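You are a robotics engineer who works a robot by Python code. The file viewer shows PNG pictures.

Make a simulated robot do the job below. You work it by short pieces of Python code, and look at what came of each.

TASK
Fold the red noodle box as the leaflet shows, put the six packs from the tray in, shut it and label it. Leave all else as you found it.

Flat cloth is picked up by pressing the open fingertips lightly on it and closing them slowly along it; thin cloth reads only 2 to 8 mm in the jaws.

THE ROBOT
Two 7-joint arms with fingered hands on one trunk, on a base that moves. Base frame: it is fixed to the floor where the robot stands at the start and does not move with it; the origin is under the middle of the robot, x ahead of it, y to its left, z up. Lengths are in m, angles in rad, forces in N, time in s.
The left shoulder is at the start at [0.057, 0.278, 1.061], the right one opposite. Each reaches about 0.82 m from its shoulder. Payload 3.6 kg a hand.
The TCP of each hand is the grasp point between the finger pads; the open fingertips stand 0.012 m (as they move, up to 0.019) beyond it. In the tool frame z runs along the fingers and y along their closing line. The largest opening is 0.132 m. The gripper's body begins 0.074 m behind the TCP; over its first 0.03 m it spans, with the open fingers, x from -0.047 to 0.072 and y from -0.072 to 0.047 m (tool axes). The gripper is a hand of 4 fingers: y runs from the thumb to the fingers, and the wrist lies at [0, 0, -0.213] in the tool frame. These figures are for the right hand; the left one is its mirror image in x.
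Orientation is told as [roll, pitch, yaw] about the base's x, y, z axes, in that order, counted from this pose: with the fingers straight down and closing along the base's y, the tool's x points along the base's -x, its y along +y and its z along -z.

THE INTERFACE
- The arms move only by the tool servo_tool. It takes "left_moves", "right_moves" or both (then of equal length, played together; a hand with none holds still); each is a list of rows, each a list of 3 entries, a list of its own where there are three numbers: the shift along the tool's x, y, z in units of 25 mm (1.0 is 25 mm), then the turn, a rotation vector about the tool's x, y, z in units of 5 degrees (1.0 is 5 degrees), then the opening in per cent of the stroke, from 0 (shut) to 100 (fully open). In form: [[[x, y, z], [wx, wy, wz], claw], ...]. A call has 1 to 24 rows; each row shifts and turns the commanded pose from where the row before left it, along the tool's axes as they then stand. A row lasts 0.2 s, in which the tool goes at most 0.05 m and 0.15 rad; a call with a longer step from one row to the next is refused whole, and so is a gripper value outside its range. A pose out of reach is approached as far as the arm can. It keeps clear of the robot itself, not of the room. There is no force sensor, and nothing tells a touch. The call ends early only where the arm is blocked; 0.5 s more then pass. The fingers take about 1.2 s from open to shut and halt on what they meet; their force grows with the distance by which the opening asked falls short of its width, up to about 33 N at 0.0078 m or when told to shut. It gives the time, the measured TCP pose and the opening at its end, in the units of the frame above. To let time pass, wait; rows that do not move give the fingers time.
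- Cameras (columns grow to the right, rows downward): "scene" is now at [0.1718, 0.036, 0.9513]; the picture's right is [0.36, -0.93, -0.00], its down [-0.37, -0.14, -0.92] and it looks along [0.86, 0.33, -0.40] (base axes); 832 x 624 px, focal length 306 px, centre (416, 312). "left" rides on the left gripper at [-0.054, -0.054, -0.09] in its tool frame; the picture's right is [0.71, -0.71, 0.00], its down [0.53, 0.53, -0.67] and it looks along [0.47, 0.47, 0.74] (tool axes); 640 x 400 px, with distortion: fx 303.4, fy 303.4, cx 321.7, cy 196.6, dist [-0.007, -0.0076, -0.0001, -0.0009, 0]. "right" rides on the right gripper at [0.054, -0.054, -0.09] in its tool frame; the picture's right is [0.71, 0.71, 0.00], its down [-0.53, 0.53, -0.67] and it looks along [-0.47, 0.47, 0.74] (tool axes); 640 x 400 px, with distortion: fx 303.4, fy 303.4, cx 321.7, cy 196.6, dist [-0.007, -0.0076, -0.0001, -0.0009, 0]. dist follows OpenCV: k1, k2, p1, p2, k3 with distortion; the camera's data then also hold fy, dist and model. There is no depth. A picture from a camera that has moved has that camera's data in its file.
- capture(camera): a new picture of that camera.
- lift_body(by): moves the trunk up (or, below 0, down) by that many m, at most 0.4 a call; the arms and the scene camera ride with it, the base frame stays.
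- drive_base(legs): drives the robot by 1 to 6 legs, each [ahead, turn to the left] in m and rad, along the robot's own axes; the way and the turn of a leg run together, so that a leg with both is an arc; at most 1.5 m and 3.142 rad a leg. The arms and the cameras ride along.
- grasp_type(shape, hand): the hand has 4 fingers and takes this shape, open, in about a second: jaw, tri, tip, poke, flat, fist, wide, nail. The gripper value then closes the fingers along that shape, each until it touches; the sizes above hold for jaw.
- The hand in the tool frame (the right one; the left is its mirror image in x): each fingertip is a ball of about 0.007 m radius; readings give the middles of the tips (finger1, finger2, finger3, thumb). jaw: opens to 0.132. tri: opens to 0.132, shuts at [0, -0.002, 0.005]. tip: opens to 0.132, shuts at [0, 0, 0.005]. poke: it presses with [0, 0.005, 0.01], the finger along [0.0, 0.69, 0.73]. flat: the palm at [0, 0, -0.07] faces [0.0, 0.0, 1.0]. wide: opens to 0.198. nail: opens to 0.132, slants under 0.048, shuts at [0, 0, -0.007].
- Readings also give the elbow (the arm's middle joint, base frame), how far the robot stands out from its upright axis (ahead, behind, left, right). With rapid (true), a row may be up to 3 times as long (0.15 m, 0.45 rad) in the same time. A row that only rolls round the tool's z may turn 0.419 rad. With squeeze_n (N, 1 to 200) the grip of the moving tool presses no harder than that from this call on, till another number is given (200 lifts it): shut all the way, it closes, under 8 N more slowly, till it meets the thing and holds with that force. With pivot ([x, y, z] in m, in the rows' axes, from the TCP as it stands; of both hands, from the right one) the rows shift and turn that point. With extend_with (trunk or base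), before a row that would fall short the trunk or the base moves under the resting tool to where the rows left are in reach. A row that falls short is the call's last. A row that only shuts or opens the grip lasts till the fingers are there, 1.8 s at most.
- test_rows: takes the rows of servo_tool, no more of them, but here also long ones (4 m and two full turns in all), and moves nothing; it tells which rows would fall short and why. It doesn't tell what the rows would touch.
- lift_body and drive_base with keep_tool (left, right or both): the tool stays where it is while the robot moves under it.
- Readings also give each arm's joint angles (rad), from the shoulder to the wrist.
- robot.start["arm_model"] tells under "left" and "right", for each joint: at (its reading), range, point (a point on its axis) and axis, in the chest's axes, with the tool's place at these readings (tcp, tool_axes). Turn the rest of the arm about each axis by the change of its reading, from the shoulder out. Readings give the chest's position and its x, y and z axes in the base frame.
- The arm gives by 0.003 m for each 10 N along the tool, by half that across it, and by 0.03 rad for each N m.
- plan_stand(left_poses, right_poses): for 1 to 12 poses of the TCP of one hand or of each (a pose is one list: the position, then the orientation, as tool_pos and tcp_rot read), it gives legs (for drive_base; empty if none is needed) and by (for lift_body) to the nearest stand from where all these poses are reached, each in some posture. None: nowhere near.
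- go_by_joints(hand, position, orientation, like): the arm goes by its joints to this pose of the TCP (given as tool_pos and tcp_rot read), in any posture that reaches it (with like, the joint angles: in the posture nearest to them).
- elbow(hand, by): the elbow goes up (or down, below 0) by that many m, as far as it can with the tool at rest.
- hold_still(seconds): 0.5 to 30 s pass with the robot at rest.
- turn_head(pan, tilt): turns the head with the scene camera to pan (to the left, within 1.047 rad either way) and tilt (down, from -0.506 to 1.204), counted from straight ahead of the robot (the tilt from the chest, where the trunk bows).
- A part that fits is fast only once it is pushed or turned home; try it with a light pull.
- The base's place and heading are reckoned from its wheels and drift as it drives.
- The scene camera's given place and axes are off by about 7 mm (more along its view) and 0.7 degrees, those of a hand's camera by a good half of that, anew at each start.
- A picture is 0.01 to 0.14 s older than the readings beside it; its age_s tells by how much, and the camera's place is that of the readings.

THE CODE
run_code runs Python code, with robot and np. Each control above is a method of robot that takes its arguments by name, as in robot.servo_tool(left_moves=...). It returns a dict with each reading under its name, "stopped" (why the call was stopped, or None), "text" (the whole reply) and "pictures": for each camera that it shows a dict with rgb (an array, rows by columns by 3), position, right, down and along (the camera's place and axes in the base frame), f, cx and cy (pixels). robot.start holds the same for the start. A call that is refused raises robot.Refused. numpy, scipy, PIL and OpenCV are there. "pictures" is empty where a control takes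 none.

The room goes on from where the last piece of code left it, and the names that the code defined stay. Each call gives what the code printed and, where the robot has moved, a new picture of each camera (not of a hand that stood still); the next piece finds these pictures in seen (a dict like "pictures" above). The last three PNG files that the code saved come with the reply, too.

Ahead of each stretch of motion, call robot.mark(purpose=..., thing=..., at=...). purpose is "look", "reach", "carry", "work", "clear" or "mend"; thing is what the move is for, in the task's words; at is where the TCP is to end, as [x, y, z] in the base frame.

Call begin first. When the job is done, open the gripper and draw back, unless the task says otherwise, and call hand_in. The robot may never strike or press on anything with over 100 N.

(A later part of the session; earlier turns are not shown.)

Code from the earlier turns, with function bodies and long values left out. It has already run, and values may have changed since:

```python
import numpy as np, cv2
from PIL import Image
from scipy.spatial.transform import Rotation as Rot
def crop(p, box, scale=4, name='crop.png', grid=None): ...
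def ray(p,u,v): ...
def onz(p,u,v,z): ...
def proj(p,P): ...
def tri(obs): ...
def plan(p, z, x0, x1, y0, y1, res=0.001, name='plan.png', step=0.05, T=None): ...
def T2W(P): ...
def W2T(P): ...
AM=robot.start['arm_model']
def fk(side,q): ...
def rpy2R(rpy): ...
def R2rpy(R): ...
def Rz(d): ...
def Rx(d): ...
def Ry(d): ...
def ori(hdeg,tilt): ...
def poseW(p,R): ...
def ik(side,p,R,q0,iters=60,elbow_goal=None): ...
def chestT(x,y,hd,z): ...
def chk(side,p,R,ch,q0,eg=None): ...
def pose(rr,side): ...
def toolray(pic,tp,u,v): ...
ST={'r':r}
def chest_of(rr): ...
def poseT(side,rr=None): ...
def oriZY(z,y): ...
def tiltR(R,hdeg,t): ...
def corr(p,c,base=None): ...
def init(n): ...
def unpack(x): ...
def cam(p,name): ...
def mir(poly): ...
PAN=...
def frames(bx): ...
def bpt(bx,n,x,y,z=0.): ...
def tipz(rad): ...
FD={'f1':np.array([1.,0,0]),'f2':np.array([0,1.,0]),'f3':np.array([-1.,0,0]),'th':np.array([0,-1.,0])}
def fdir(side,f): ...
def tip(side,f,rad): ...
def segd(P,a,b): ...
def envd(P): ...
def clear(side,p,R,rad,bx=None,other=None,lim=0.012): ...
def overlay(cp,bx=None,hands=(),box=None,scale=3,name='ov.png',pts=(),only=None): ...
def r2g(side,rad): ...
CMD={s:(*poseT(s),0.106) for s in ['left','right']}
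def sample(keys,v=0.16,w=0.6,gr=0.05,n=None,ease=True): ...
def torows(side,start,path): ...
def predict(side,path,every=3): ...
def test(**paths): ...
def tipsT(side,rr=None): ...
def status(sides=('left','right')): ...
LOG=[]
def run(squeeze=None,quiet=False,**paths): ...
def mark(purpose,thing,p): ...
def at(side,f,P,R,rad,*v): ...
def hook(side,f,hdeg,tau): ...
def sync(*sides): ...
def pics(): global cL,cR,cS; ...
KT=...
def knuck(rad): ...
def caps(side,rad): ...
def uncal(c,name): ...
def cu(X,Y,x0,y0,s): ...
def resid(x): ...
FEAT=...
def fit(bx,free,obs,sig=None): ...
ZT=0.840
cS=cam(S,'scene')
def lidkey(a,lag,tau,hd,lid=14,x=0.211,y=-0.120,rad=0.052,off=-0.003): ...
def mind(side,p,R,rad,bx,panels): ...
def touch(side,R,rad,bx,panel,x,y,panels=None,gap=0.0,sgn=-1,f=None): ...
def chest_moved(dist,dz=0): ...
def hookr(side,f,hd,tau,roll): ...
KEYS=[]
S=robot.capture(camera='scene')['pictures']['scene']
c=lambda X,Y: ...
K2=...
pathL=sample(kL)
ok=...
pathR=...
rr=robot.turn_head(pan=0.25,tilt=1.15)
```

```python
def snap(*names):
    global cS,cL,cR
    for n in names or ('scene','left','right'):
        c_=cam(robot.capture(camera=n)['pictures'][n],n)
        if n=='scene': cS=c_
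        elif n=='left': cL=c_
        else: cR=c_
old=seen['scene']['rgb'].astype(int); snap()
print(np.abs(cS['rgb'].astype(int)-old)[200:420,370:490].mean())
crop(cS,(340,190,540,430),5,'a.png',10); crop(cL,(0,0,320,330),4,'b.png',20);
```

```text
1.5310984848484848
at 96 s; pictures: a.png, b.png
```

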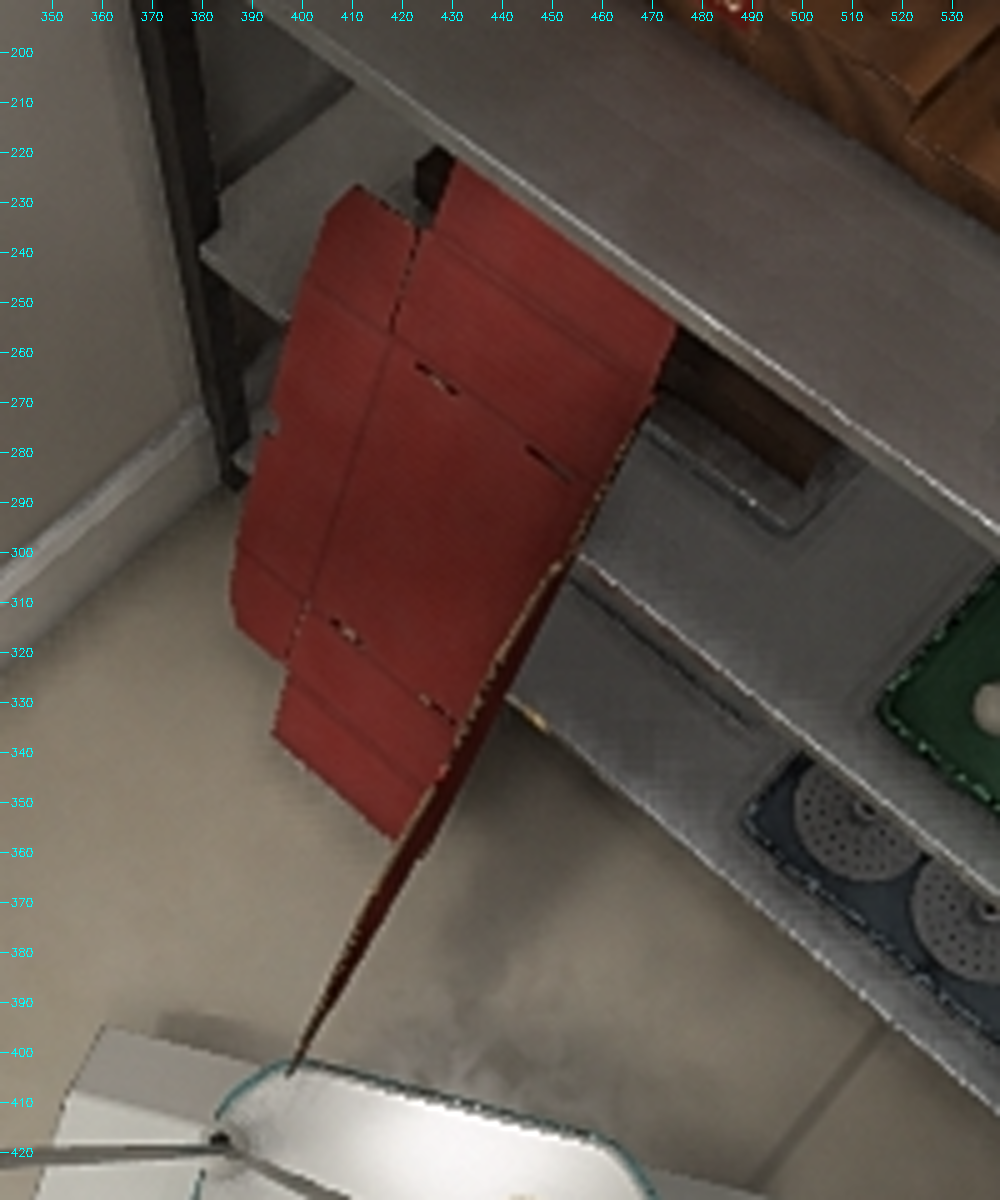

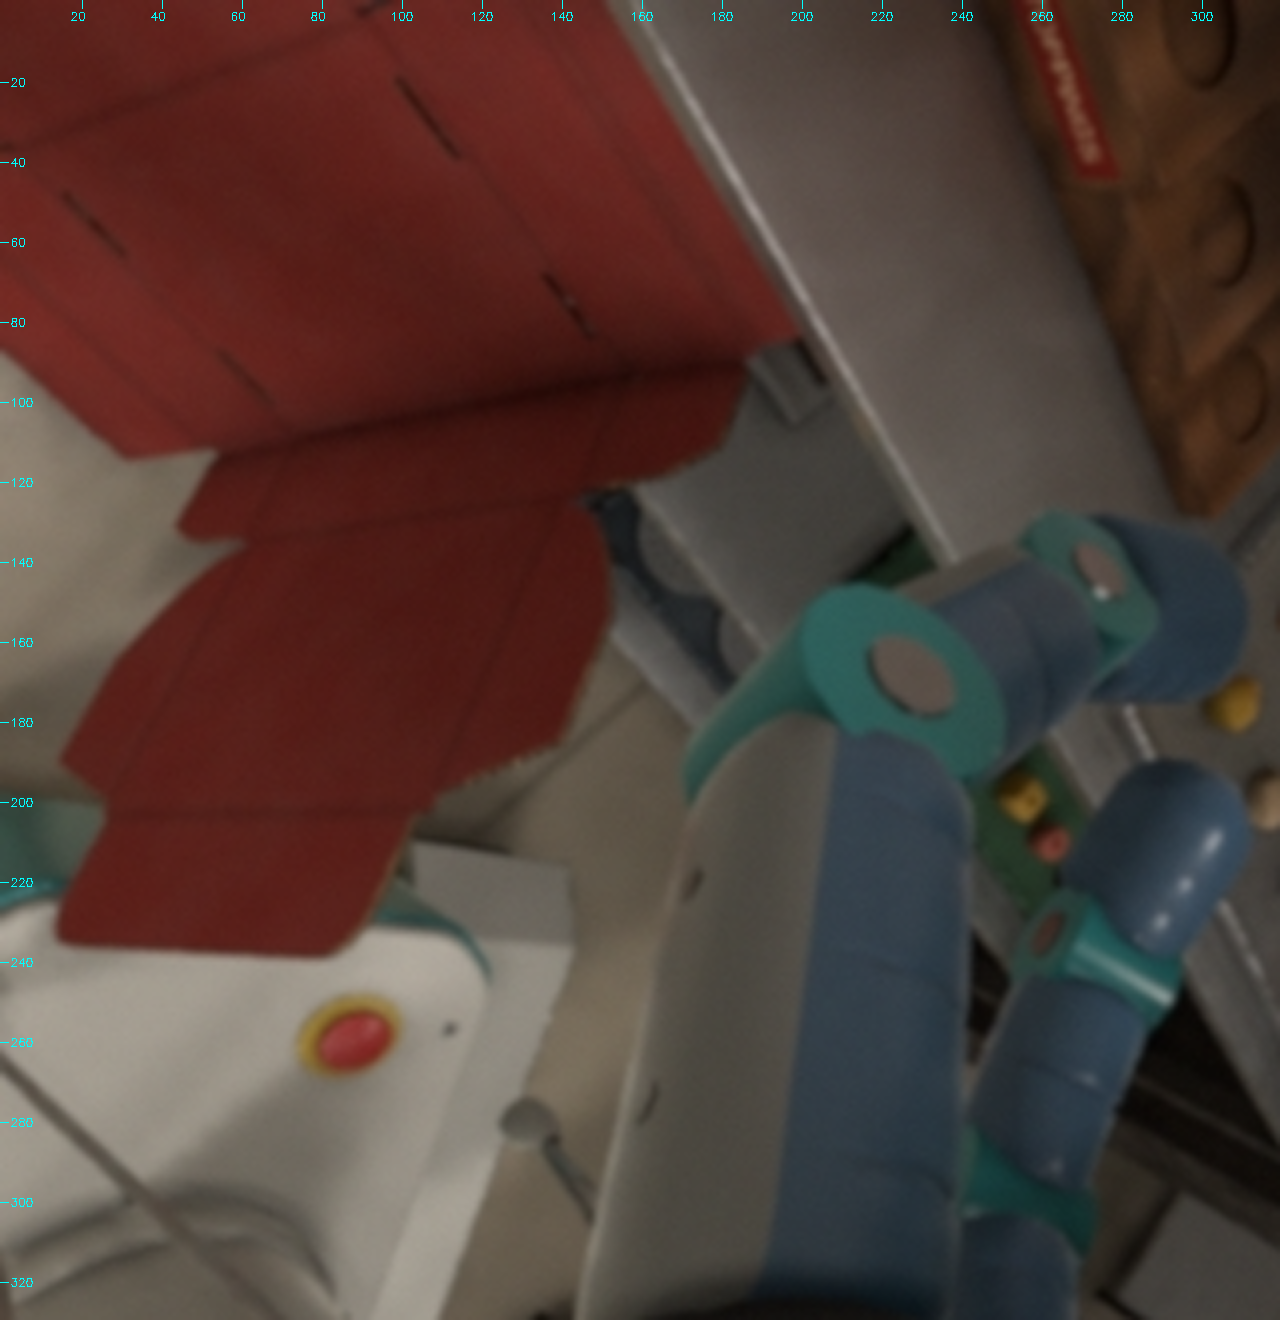

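```python
c=lambda X,Y:cu(X,Y,340,190,5); d=lambda X,Y:cu(X,Y,0,0,4)
obsS=dict(LFe=c(327,212),RFe=c(237,625),RWf=c(273,735),RWb=c(396,843),sLf=c(436,378),sLb=c(548,463),sRf=c(347,630),sRb=c(438,707),bFL=c(391,330),nL=c(270,412),nR=c(262,436))
obsL=dict(sLf=d(429,117),sLb=d(569,305),sRf=d(95,223),sRb=d(246,378),RWb=d(128,459),RBe=d(176,526),Df=d(60,762),lTR=d(101,812),lTL=d(432,812),DLf=d(562,742),DLf2=d(612,612),VL=d(581,495),V=d(246,545),LBe=d(724,447))
FB=fit(dict(x=0.52,y=0.38,dz=-0.6,yaw=-90,pitch=0,roll=65,back=60),['x','y','dz','yaw','pitch','roll','back','lid'],[(cS,obsS),(cL,obsL)])
for n in ['LWf','LWb','RWf','RWb','LFe','RFe','nL','bFL','bBL','bBR','VL','V','DLf','DLf2','lTL','lTR','Df']: print(n,bpt(FB,*FEAT[n]))
print('tuck end',bpt(FB,'tuck',.3535,.09),bpt(FB,'tuck',.3535,0),bpt(FB,'tuck',.3535,-.09))
overlay(cS,FB,[],(340,190,540,430),5,'a.png'); overlay(cL,FB,[],(0,0,320,330),3,'b.png')
print(W2T([*ST['r']['robot x, y, heading'][:2],0]))
for u,v in [(371,172),(380,238),(386,281)]:
    o,dd=ray(cS,u,v); print('shelf corner',o+dd*(0.572-o[0])/dd[0])
```

```text
{'x': 0.5388, 'y': 0.3582, 'dz': -0.5989, 'yaw': -88.577, 'pitch': -0.6668, 'roll': 67.9559, 'back': 74.214, 'lid': 1.9482} res [ 5.6 -5.5 -1.  -0.1 -0.9 -0.5  2.9  3.   0.1  0.4 -0.1  0.2 -0.6  0.5 -0.6  0.3 -0.6  1.2 -0.4 -1.1 -0.1 -0.8  0.3  0.3  0.7  0.  -0.   0.1  0.1 -0.7  0.2
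 -0.2 -0.5  0.4  0.6 -0.   0.3  0.5 -0.9 -0.9 -0.  -0.5  0.5  0.6 -2.9  1.2  1.7 -0.4 -0.7 -0.5]
LWf [0.634  0.4344 0.481 ]
LWb [0.6376 0.2924 0.4827]
RWf [0.44   0.424  0.0015]
RWb [0.4436 0.282  0.0032]
LFe [0.6058 0.4889 0.4139]
RFe [0.4655 0.4814 0.0673]
nL [0.5393 0.5029 0.2506]
bFL [0.5804 0.439  0.3489]
bBL [0.5844 0.2831 0.351 ]
bBR [0.497  0.2784 0.135 ]
VL [0.5203 0.2639 0.3687]
V [0.439  0.2595 0.1676]
DLf [0.4332 0.2339 0.465 ]
DLf2 [0.4841 0.2486 0.4441]
lTL [0.3868 0.2256 0.4225]
lTR [0.3061 0.2212 0.2232]
Df [0.3098 0.2273 0.1601]
tuck end [0.3275 0.21   0.4279] [0.2937 0.2082 0.3445] [0.26   0.2064 0.2611]
[0.1106 0.0224 0.    ]
shelf corner [0.572  0.5827 0.5552]
shelf corner [0.572  0.5894 0.3059]
shelf corner [0.572  0.5959 0.036 ]
at 96 s; pictures: a.png, b.png
```

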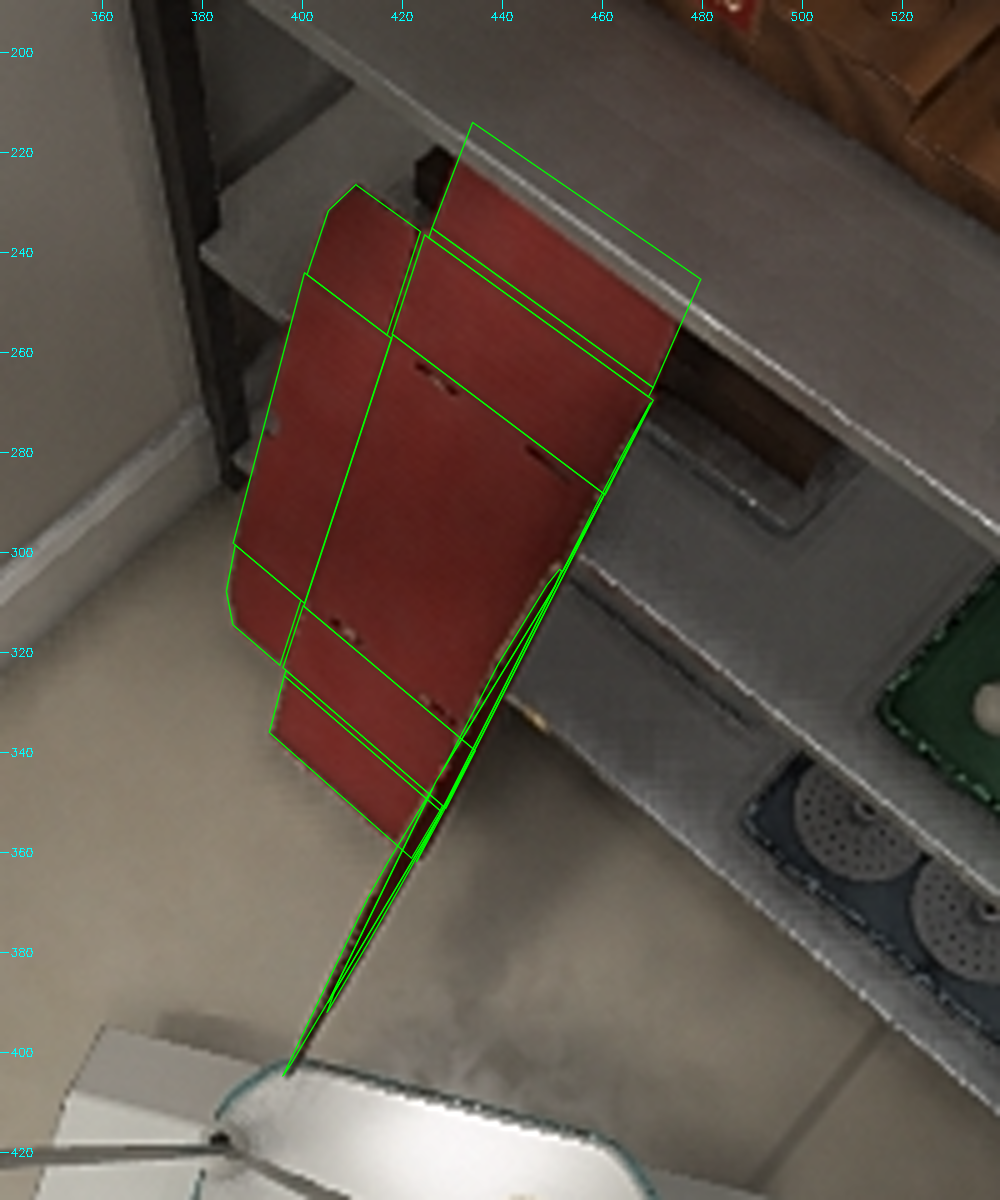

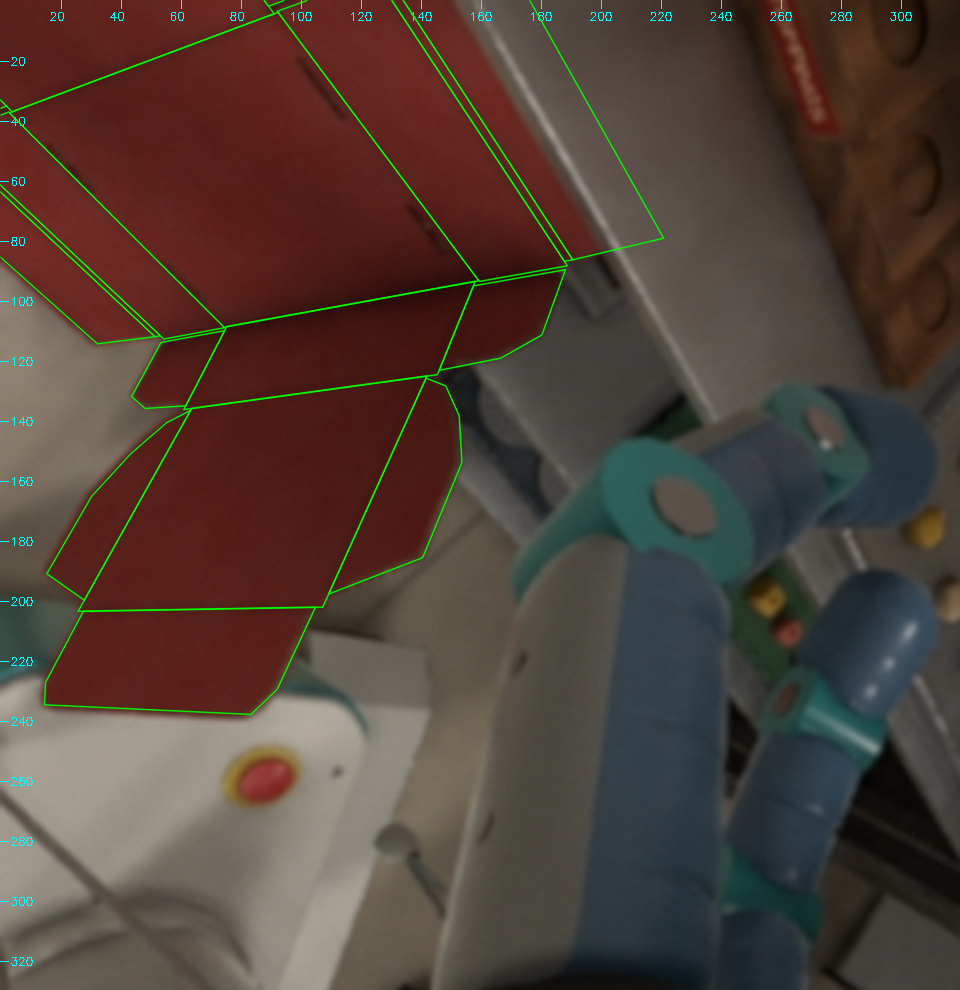

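```python
import inspect
names=['crop','cu','ray','onz','proj','tri','plan','T2W','W2T','cam','pics','snap','fit','frames','bpt','overlay','tip','caps','knuck','fdir','clear','mind','touch','ori','tiltR','hook','hookr','oriZY','rpy2R','R2rpy','poseW','at','sample','test','predict','run','sync','status','poseT','tipsT','mark','fk','ik','chk','chestT','chest_of','chest_moved']
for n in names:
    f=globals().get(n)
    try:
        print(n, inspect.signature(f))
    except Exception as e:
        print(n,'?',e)
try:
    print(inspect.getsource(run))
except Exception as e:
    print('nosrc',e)
print(FB)
print(PAN)
```

```text
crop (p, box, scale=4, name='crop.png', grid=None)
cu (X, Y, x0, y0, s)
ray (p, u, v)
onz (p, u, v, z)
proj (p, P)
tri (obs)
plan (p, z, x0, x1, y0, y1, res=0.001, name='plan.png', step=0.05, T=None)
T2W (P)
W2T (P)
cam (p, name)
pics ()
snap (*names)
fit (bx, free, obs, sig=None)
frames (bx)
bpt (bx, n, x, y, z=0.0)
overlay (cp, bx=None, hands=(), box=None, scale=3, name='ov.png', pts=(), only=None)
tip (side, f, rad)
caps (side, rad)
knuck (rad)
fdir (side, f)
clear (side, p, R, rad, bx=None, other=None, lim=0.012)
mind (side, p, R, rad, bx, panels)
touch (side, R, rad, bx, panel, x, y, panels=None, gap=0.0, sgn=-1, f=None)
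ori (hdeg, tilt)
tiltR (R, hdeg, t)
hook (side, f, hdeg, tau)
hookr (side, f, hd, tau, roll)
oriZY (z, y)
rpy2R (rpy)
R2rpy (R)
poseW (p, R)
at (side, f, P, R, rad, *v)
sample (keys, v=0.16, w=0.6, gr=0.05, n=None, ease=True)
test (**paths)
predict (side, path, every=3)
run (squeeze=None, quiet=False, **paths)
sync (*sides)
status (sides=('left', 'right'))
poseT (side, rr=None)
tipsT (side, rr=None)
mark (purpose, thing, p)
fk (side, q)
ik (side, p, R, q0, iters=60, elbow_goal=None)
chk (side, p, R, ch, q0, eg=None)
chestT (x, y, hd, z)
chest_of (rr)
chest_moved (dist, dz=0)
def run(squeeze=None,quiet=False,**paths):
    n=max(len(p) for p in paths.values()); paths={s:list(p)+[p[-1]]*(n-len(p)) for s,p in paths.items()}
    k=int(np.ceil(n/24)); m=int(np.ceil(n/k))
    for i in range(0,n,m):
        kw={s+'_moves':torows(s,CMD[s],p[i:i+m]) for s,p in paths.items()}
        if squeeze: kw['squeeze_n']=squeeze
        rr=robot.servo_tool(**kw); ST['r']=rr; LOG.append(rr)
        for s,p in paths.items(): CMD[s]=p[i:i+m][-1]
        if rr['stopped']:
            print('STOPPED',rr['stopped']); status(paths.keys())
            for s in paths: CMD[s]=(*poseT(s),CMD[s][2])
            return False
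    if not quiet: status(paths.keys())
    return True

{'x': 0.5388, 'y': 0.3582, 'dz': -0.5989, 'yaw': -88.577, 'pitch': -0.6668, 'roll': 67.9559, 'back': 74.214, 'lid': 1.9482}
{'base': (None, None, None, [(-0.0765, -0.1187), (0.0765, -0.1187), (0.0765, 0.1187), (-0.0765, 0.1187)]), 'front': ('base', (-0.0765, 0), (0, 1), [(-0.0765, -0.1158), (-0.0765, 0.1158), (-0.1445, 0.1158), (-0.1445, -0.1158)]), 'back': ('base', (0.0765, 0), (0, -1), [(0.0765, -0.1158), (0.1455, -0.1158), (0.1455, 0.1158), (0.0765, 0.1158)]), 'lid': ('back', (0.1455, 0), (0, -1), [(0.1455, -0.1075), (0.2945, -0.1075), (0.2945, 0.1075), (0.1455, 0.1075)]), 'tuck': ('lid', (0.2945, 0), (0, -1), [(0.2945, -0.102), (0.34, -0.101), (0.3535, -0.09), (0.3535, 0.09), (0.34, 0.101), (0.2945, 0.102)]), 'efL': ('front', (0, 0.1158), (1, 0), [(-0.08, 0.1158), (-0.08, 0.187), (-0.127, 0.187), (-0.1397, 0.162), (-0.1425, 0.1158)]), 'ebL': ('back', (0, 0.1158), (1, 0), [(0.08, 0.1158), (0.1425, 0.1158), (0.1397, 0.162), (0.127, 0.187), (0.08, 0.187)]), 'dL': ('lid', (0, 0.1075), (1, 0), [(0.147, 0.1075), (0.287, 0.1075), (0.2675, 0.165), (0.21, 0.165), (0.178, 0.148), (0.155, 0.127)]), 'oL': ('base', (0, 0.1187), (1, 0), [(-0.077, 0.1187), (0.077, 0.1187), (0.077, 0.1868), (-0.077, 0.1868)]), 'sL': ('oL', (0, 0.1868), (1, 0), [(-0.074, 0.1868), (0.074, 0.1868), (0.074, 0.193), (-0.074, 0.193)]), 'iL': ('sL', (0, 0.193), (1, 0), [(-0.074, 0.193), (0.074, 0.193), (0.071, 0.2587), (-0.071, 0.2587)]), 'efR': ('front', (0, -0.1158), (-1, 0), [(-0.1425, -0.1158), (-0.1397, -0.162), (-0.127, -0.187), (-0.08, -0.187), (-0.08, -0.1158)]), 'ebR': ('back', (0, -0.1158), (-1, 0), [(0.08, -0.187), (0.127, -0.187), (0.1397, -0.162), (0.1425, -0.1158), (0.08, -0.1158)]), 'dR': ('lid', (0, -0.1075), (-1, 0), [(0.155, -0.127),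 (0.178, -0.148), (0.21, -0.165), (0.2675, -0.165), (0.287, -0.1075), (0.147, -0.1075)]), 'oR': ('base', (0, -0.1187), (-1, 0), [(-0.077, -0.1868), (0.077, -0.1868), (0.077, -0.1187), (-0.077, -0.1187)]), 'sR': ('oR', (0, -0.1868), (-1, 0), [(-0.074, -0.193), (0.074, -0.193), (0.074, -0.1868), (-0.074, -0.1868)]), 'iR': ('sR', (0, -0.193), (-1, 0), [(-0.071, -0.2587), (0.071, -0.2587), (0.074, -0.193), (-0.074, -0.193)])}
at 96 s; pictures: none, as the robot has not moved
```

```python
from PIL import Image
r_=snap('scene','left','right')
print(type(r_))
cS,cL,cR=r_
Image.fromarray(cS['rgb']).resize((1664,1248),Image.LANCZOS).save('s.png')
Image.fromarray(cL['rgb']).resize((1280,800),Image.LANCZOS).save('l.png')
Image.fromarray(cR['rgb']).resize((1280,800),Image.LANCZOS).save('r.png')
print(ST['r']['text'])
```

```text
<class 'NoneType'>
Traceback (most recent call last):
  File "code83", line 4, in <module>
    cS,cL,cR=r_
    ^^^^^^^^
TypeError: cannot unpack non-iterable NoneType object
at 96 s; pictures: none, as the robot has not moved
```

```python
Image.fromarray(cS['rgb']).resize((1664,1248),Image.LANCZOS).save('s.png')
Image.fromarray(cL['rgb']).resize((1280,800),Image.LANCZOS).save('l.png')
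Image.fromarray(cR['rgb']).resize((1280,800),Image.LANCZOS).save('r.png')
print(ST['r']['text']); print(KT); print(FD)
```

```text
clock: 96.1
left_tool_pos: [0.4999, 0.2977, 0.8763]
left_tcp_rot: [-0.863, 0.485, 1.59]
left_opening: 0.0228
left_shape: wide
left_fingertips: [[-0.0183, 0.0003, 0.0054], [0.0001, 0.0179, 0.0044], [0.0169, -0.0007, 0.0051], [0.0002, -0.0173, 0.005]]
left_joint angles: [0.264, 0.812, -0.709, 2.0, -2.653, 0.661, 0.953]
left_elbow: [0.0801, 0.4974, 1.0146]
right_tool_pos: [0.649, 0.1454, 0.8909]
right_tcp_rot: [0.537, 0.471, -0.791]
right_opening: 0.014
right_shape: wide
right_fingertips: [[0.0125, 0.0011, 0.0051], [-0.0005, 0.0135, 0.0046], [-0.013, -0.0001, 0.0049], [0.0003, -0.0144, 0.0051]]
right_joint angles: [1.644, 0.419, -2.19, 1.281, -0.009, 0.148, 2.688]
right_elbow: [0.5351, -0.1794, 1.2582]
trunk travel left (down, up): [-0.505, 0.17]
robot x, y, heading: [0.1128, -0.0028, 0.294]
stands out: [0.598, 0.259, 0.568, 0.36]
chest position: [0.1139, -0.0049, 1.2278]
chest axes: [[0.9566, 0.2912, -0.0102], [-0.2912, 0.9567, 0.0], [0.0097, 0.003, 0.9999]]
head pan, tilt: [0.251, 1.15]
[[ 0.007   0.04   -0.032   0.021  -0.007 ]
 [ 0.018   0.0445 -0.033   0.031  -0.007 ]
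 [ 0.033   0.054  -0.036   0.045  -0.009 ]
 [ 0.049   0.0605 -0.04    0.057  -0.012 ]
 [ 0.073   0.062  -0.04    0.072  -0.013 ]
 [ 0.09    0.064  -0.039   0.081  -0.018 ]
 [ 0.106   0.07   -0.046   0.092  -0.029 ]]
{'f1': array([1., 0., 0.]), 'f2': array([0., 1., 0.]), 'f3': array([-1.,  0.,  0.]), 'th': array([ 0., -1.,  0.])}
at 96 s; pictures: s.png, l.png, r.png
```

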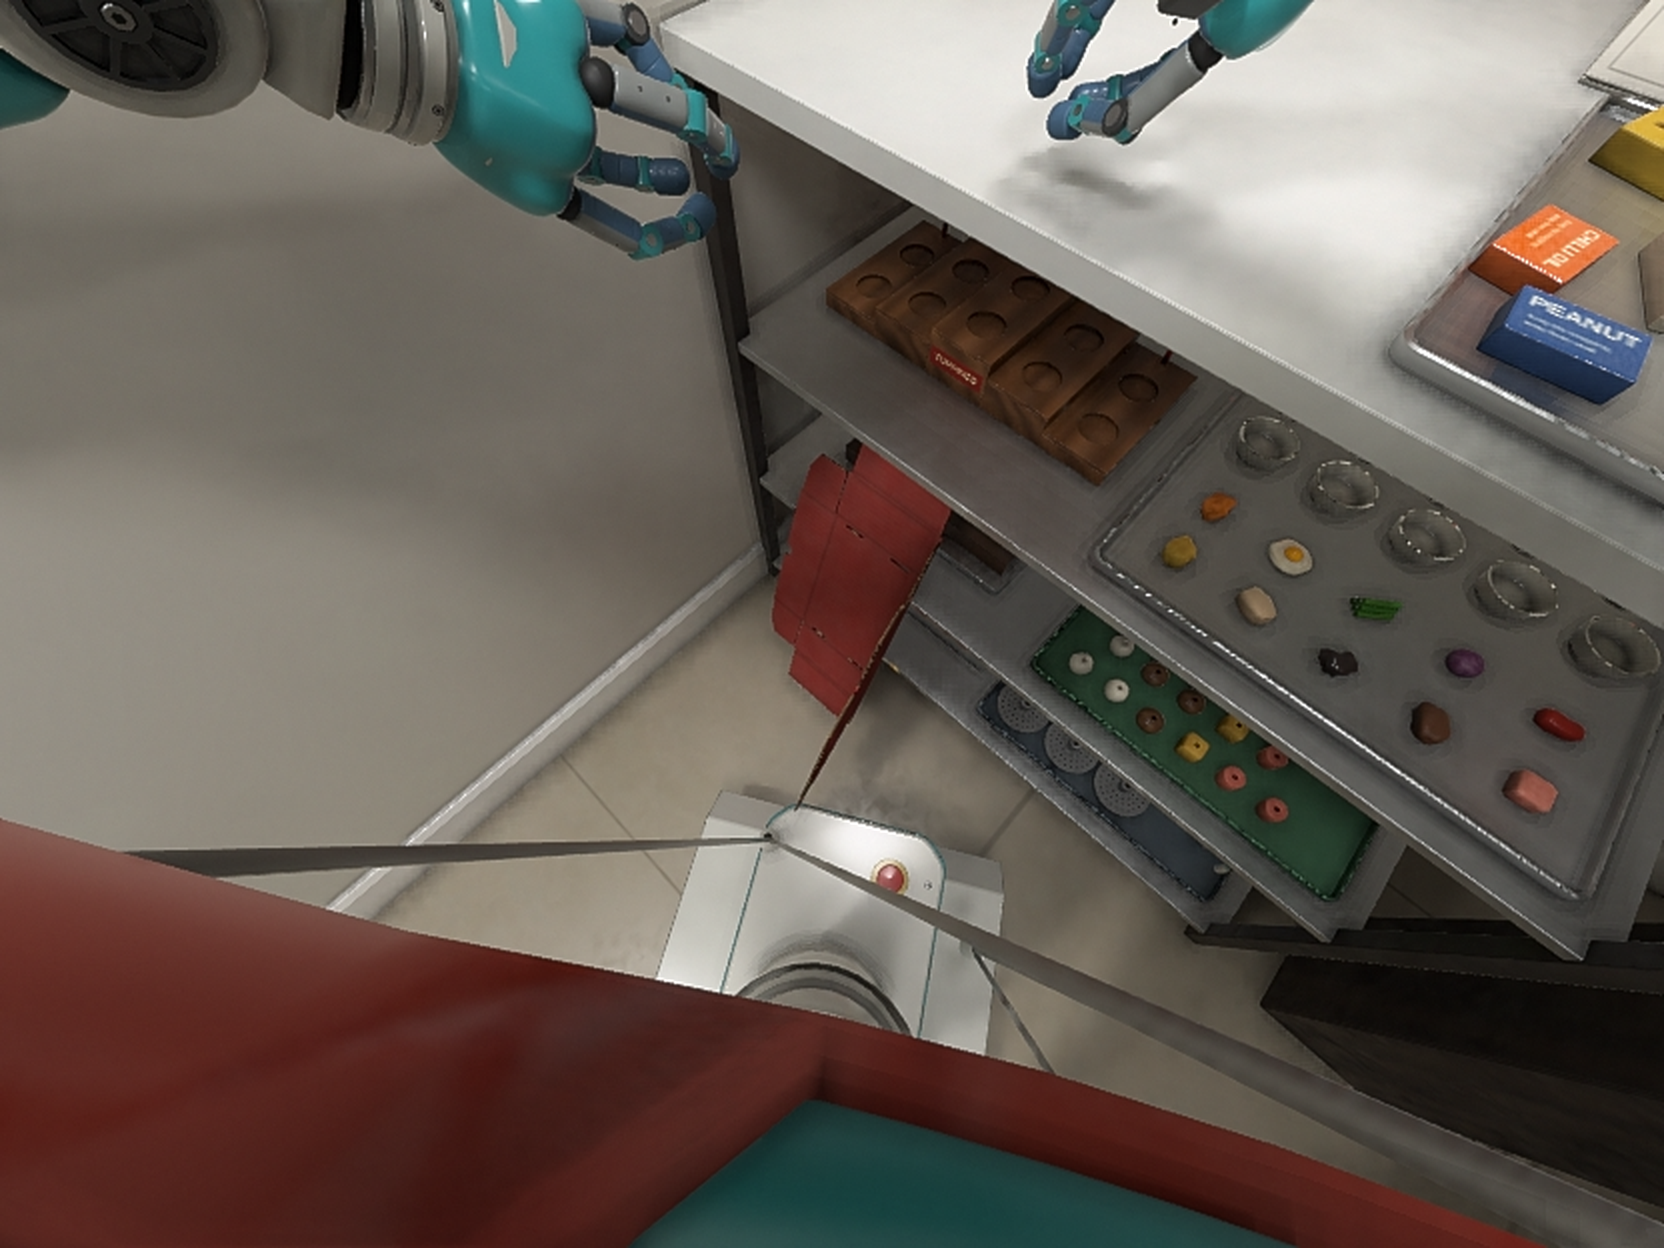

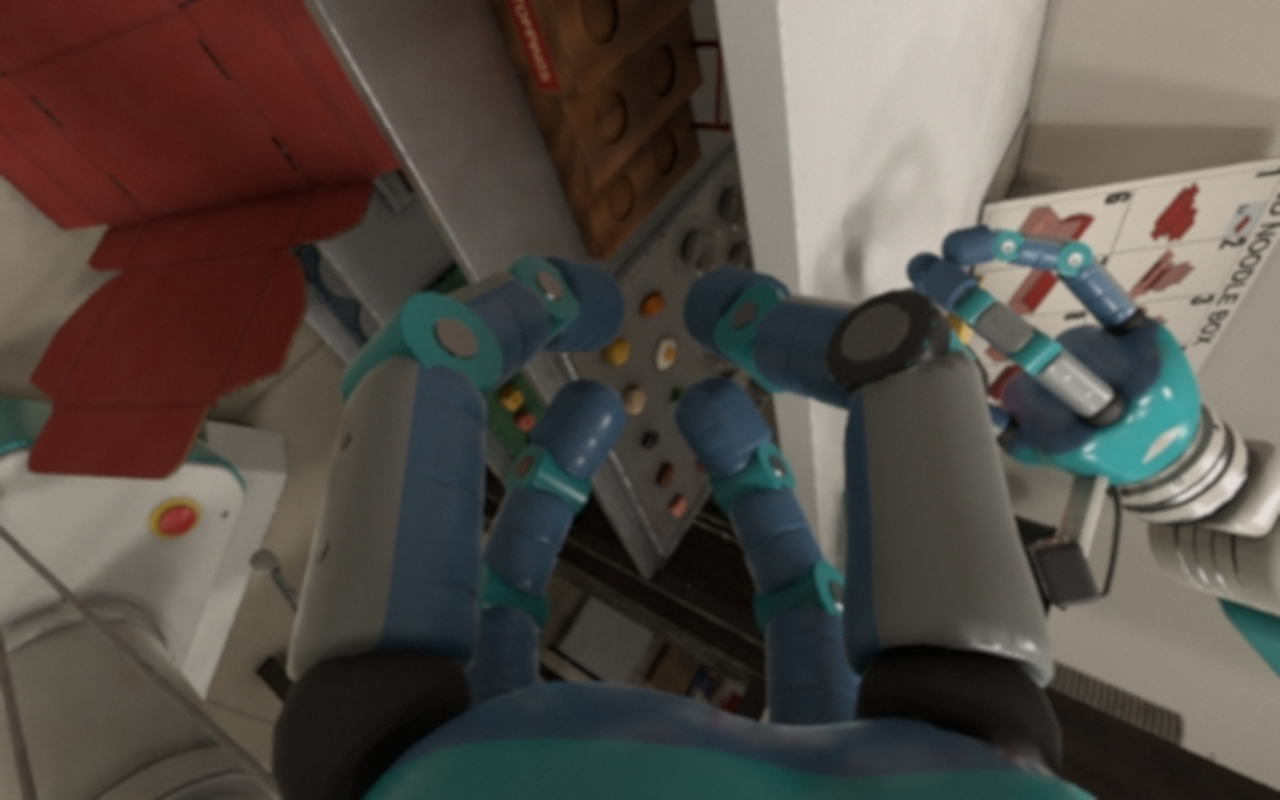

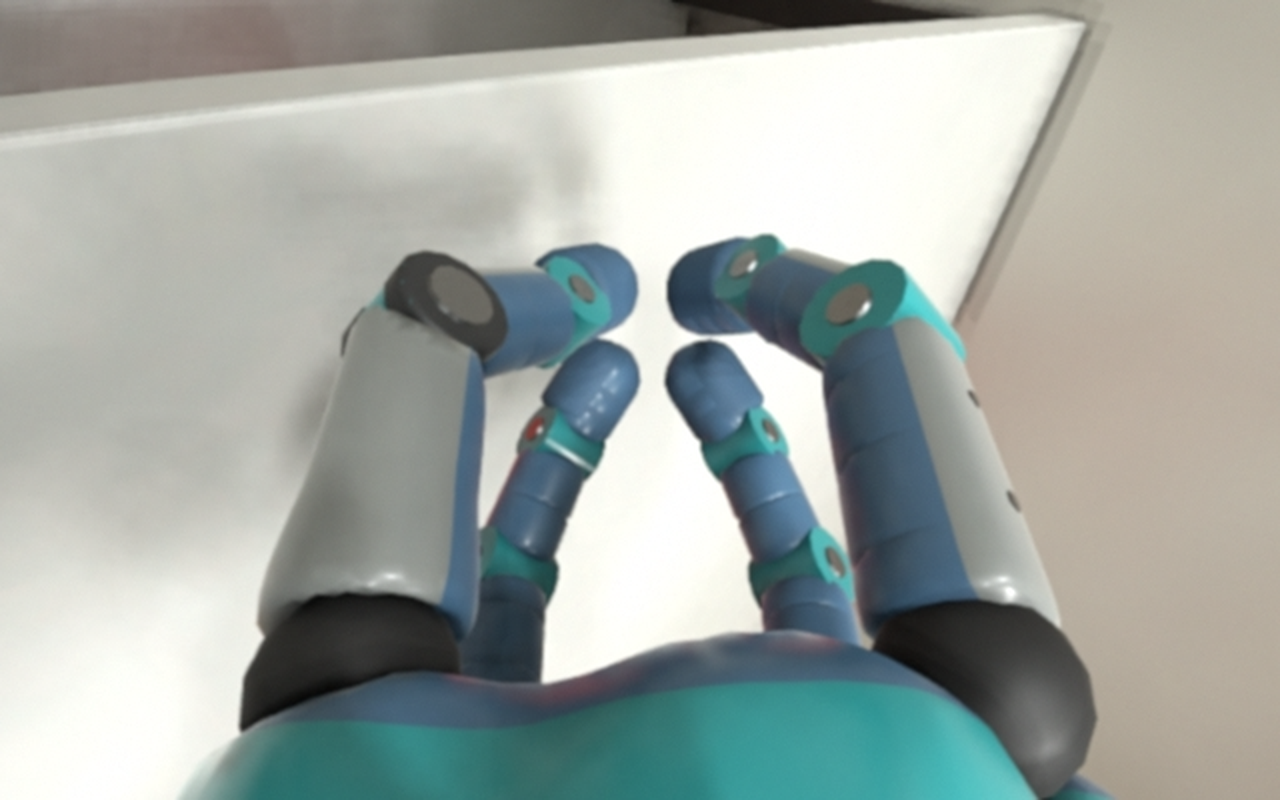

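```python
np.set_printoptions(precision=3,suppress=True,linewidth=200)
print(np.round(AM['left']['range'],2)); print(np.round(AM['left']['point'],3)); print(np.round(AM['left']['axis'],2)); print(np.round(AM['left']['at'],2))
def gripL(a=45,G=(0.279,0.086)):
    d=-np.array([np.cos(np.radians(a)),np.sin(np.radians(a)),0]); n=np.array([0,0,1.]); w=np.cross(d,n)
    R=np.stack([(n-w)/2**.5,(n+w)/2**.5,d],1); return np.array([*G,0])-0.005*d,R
GR=gripL()
def handAt(bx,g=None):
    g=g or GR; R,t=frames(bx)['lid']; return R@g[0]+t,R@g[1]
def boxAt(p,R,back,g=None,base=None):
    g=g or GR; Rl=R@g[1].T; tl=p-Rl@g[0]
    b=dict(base or {}); b.update(x=0,y=0,dz=-ZT-0.001,yaw=0,pitch=0,roll=0,back=back); R1,t1=frames(b)['lid']
    R0=Rl@R1.T; t0=tl-R0@t1; e=Rot.from_matrix(R0).as_euler('ZYX',degrees=True)
    b.update(x=t0[0],y=t0[1],dz=t0[2]-ZT-0.001,yaw=e[0],pitch=e[1],roll=e[2]); return b
pG,RG=handAt(FB); print(pG,RG, 'wrist',pG-0.213*RG[:,2])
print(boxAt(pG,RG,74.214,base={'lid':1.9482}))
pl,Rl=poseT('left'); print(pl,Rl,np.degrees(Rot.from_matrix(Rl.T@RG).as_rotvec()))
q0=np.array(ST['r']['left_joint angles'])
for dz in [-0.18,-0.22,-0.28]:
    ch=chestT(0.111,0.022,0.5185,1.228+dz); q=q0.copy()
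    path=sample([(pl+[0,0,dz],Rl,0.02),(pG-0.1*RG[:,2],RG,0.035),(pG,RG,0.035)])
    for i,(p,R,g) in enumerate(path):
        q,e,el,d=chk('left',p,R,ch,q)
        if i%4==0 or i==len(path)-1: print(dz,i,p,q.round(2),'%.4f %.3f'%(e,d),el)
print(chestT(0.111,0.022,0.5185,1.228),chest_of(ST['r']))
print(robot.start['text'][:3000])
```

```text
[[-1.15  2.97]
 [-0.4   2.57]
 [-2.57  2.57]
 [ 0.03  2.51]
 [-2.86  2.86]
 [-2.01  2.01]
 [-3.    3.  ]]
[[0.019 0.214 0.001]
 [0.039 0.278 0.017]
 [0.102 0.346 0.024]
 [0.269 0.487 0.054]
 [0.325 0.419 0.094]
 [0.389 0.248 0.165]
 [0.394 0.248 0.111]]
[[ 0.   -0.96 -0.3 ]
 [ 0.2  -0.29  0.94]
 [-0.68 -0.73 -0.08]
 [ 0.36 -0.24 -0.9 ]
 [-0.33  0.87 -0.36]
 [ 0.92  0.38  0.07]
 [-0.08  0.    1.  ]]
[ 1.37  1.1  -0.78  1.97 -1.39  1.91 -0.39]
[0.391 0.228 0.401] [[-0.808  0.461  0.367]
 [ 0.545  0.822  0.168]
 [-0.224  0.335 -0.915]] wrist [0.313 0.193 0.596]
{'lid': 1.9482, 'x': np.float64(0.5388), 'y': np.float64(0.35819999999999996), 'dz': np.float64(-0.5988999999999999), 'yaw': np.float64(-88.57699999999997), 'pitch': np.float64(-0.6668000000000023), 'roll': np.float64(67.9559), 'back': 74.214}
[0.421 0.402 0.876] [[ 0.213 -0.545  0.81 ]
 [-0.859 -0.501 -0.111]
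 [ 0.466 -0.672 -0.575]] [-46.392  18.081 147.876]
-0.18 0 [0.417 0.392 0.696] [ 0.27  0.82 -0.7   2.08 -2.71  0.7   0.94] 0.0000 0.355 [-0.028  0.511  0.831]
-0.18 4 [0.39  0.327 0.688] [ 0.38  0.86 -0.92  2.19 -2.77  0.82  0.71] 0.0000 0.327 [-0.007  0.526  0.845]
-0.18 8 [0.372 0.278 0.667] [ 0.54  0.82 -1.15  2.21 -2.8   0.96  0.44] 0.0000 0.322 [0.038 0.53  0.851]
-0.18 12 [0.361 0.244 0.634] [ 0.7   0.71 -1.37  2.15 -2.8   1.09  0.18] 0.0000 0.338 [0.092 0.52  0.853]
-0.18 16 [0.356 0.224 0.591] [ 0.83  0.57 -1.57  2.01 -2.81  1.18 -0.08] 0.0000 0.372 [0.147 0.495 0.854]
-0.18 20 [0.354 0.214 0.539] [ 0.93  0.39 -1.76  1.8  -2.81  1.22 -0.34] 0.0000 0.419 [0.192 0.455 0.852]
-0.18 24 [0.358 0.213 0.475] [ 0.93  0.2  -1.93  1.5  -2.82  1.17 -0.55] 0.0000 0.479 [0.212 0.405 0.836]
-0.18 27 [0.391 0.228 0.401] [ 0.83  0.05 -1.95  1.01 -2.8   0.86 -0.65] 0.0000 0.553 [0.202 0.355 0.809]
-0.22 0 [0.417 0.392 0.656] [ 0.27  0.82 -0.69  2.09 -2.71  0.7   0.94] 0.0000 0.353 [-0.028  0.511  0.791]
-0.22 4 [0.39  0.327 0.65 ] [ 0.38  0.86 -0.91  2.2  -2.77  0.82  0.71] 0.0000 0.324 [-0.006  0.527  0.805]
-0.22 8 [0.372 0.278 0.634] [ 0.55  0.83 -1.14  2.24 -2.79  0.98  0.45] 0.0000 0.315 [0.04  0.533 0.812]
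-0.22 12 [0.361 0.244 0.609] [ 0.72  0.73 -1.35  2.2  -2.78  1.13  0.18] 0.0000 0.326 [0.096 0.524 0.817]
-0.22 16 [0.356 0.224 0.575] [ 0.87  0.58 -1.54  2.08 -2.77  1.24 -0.08] 0.0000 0.353 [0.153 0.502 0.822]
-0.22 20 [0.354 0.214 0.532] [ 0.98  0.42 -1.73  1.92 -2.77  1.3  -0.33] 0.0000 0.393 [0.2   0.465 0.825]
-0.22 24 [0.358 0.213 0.477] [ 1.    0.26 -1.9   1.67 -2.78  1.27 -0.54] 0.0000 0.446 [0.224 0.423 0.815]
-0.22 27 [0.391 0.228 0.401] [ 0.92  0.14 -1.92  1.26 -2.79  1.   -0.63] 0.0000 0.520 [0.215 0.387 0.788]
-0.28 0 [0.417 0.392 0.596] [ 0.28  0.83 -0.69  2.1  -2.72  0.7   0.94] 0.0000 0.351 [-0.028  0.512  0.73 ]
-0.28 4 [0.39  0.327 0.593] [ 0.39  0.87 -0.9   2.22 -2.77  0.84  0.71] 0.0000 0.319 [-0.005  0.529  0.745]
-0.28 8 [0.372 0.278 0.584] [ 0.57  0.84 -1.12  2.27 -2.78  1.01  0.46] 0.0000 0.306 [0.043 0.536 0.754]
-0.28 12 [0.361 0.244 0.569] [ 0.76  0.74 -1.32  2.26 -2.75  1.19  0.19] 0.0000 0.310 [0.103 0.53  0.763]
-0.28 16 [0.356 0.224 0.548] [ 0.92  0.61 -1.5   2.18 -2.72  1.33 -0.06] 0.0000 0.329 [0.162 0.509 0.774]
-0.28 20 [0.354 0.214 0.52 ] [ 1.05  0.46 -1.68  2.06 -2.69  1.42 -0.32] 0.0000 0.358 [0.213 0.477 0.784]
-0.28 24 [0.358 0.213 0.478] [ 1.11  0.32 -1.84  1.89 -2.7   1.41 -0.53] 0.0000 0.399 [0.24  0.442 0.784]
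-0.28 27 [0.391 0.228 0.401] [ 1.03  0.24 -1.88  1.54 -2.75  1.17 -0.6 ] 0.0000 0.472 [0.231 0.42  0.756]
(array([0.118, 0.026, 1.228]), array([[ 0.868, -0.496,  0.027],
       [ 0.495,  0.869,  0.015],
       [-0.031,  0.   ,  1.   ]])) (array([0.112, 0.021, 1.228]), array([[ 0.868, -0.497,  0.009],
       [ 0.497,  0.868,  0.005],
       [-0.01 ,  0.   ,  1.   ]]))
clock: 0.0
left_tool_pos: [0.4192, 0.2472, 0.9669]
left_tcp_rot: [0.001, 0.0, 0.0]
left_opening: 0.1316
left_shape: jaw
left_fingertips: [[-0.073, -0.0003, 0.0048], [-0.0007, 0.0734, 0.0045], [0.0727, -0.0002, 0.0056], [0.0005, -0.073, 0.0051]]
left_joint angles: [1.368, 1.105, -0.778, 1.965, -1.391, 1.911, -0.387]
left_elbow: [0.2906, 0.4882, 1.0819]
right_tool_pos: [0.2857, -0.0514, 1.0628]
right_tcp_rot: [-0.001, 0.002, 0.001]
right_opening: 0.1319
right_shape: jaw
right_fingertips: [[0.0719, 0.0, 0.0053], [-0.0001, 0.0722, 0.0053], [-0.0723, 0.0002, 0.0055], [-0.0004, -0.0726, 0.0054]]
right_joint angles: [1.901, 0.63, -0.873, 1.974, 2.075, -1.855, 0.323]
right_elbow: [0.3463, -0.3143, 1.1832]
trunk travel left (down, up): [-0.325, 0.351]
robot x, y, heading: [-0.0021, 0.001, -0.003]
stands out: [0.5, 0.26, 0.558, 0.384]
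chest position: [0.0172, 0.0003, 1.0476]
chest axes: [[0.9969, 0.0, -0.0788], [0.0, 1.0, 0.0], [0.0788, 0.0, 0.9969]]
head pan, tilt: [0.367, 0.407]
at 96 s; pictures: none, as the robot has not moved
```

```python
E=tri([(cS,444.5,438),(cL,88.5,259.5)]) if 'for p,u,v' in inspect.getsource(tri) else tri([(cS,(444.5,438)),(cL,(88.5,259.5))])
print('estop',E)
crop(cS,(320,360,540,520),6,'a.png',20); crop(cL,(0,160,200,400),5,'b.png',20)
Image.fromarray(robot.start['pictures']['right']['rgb']).resize((1280,800)).save('c.png')
print(len(LOG))
```

```text
estop (array([0.287, 0.064, 0.245]), [0.5121114376863416, 0.7358659861614791])
31
at 96 s; pictures: a.png, b.png, c.png
```

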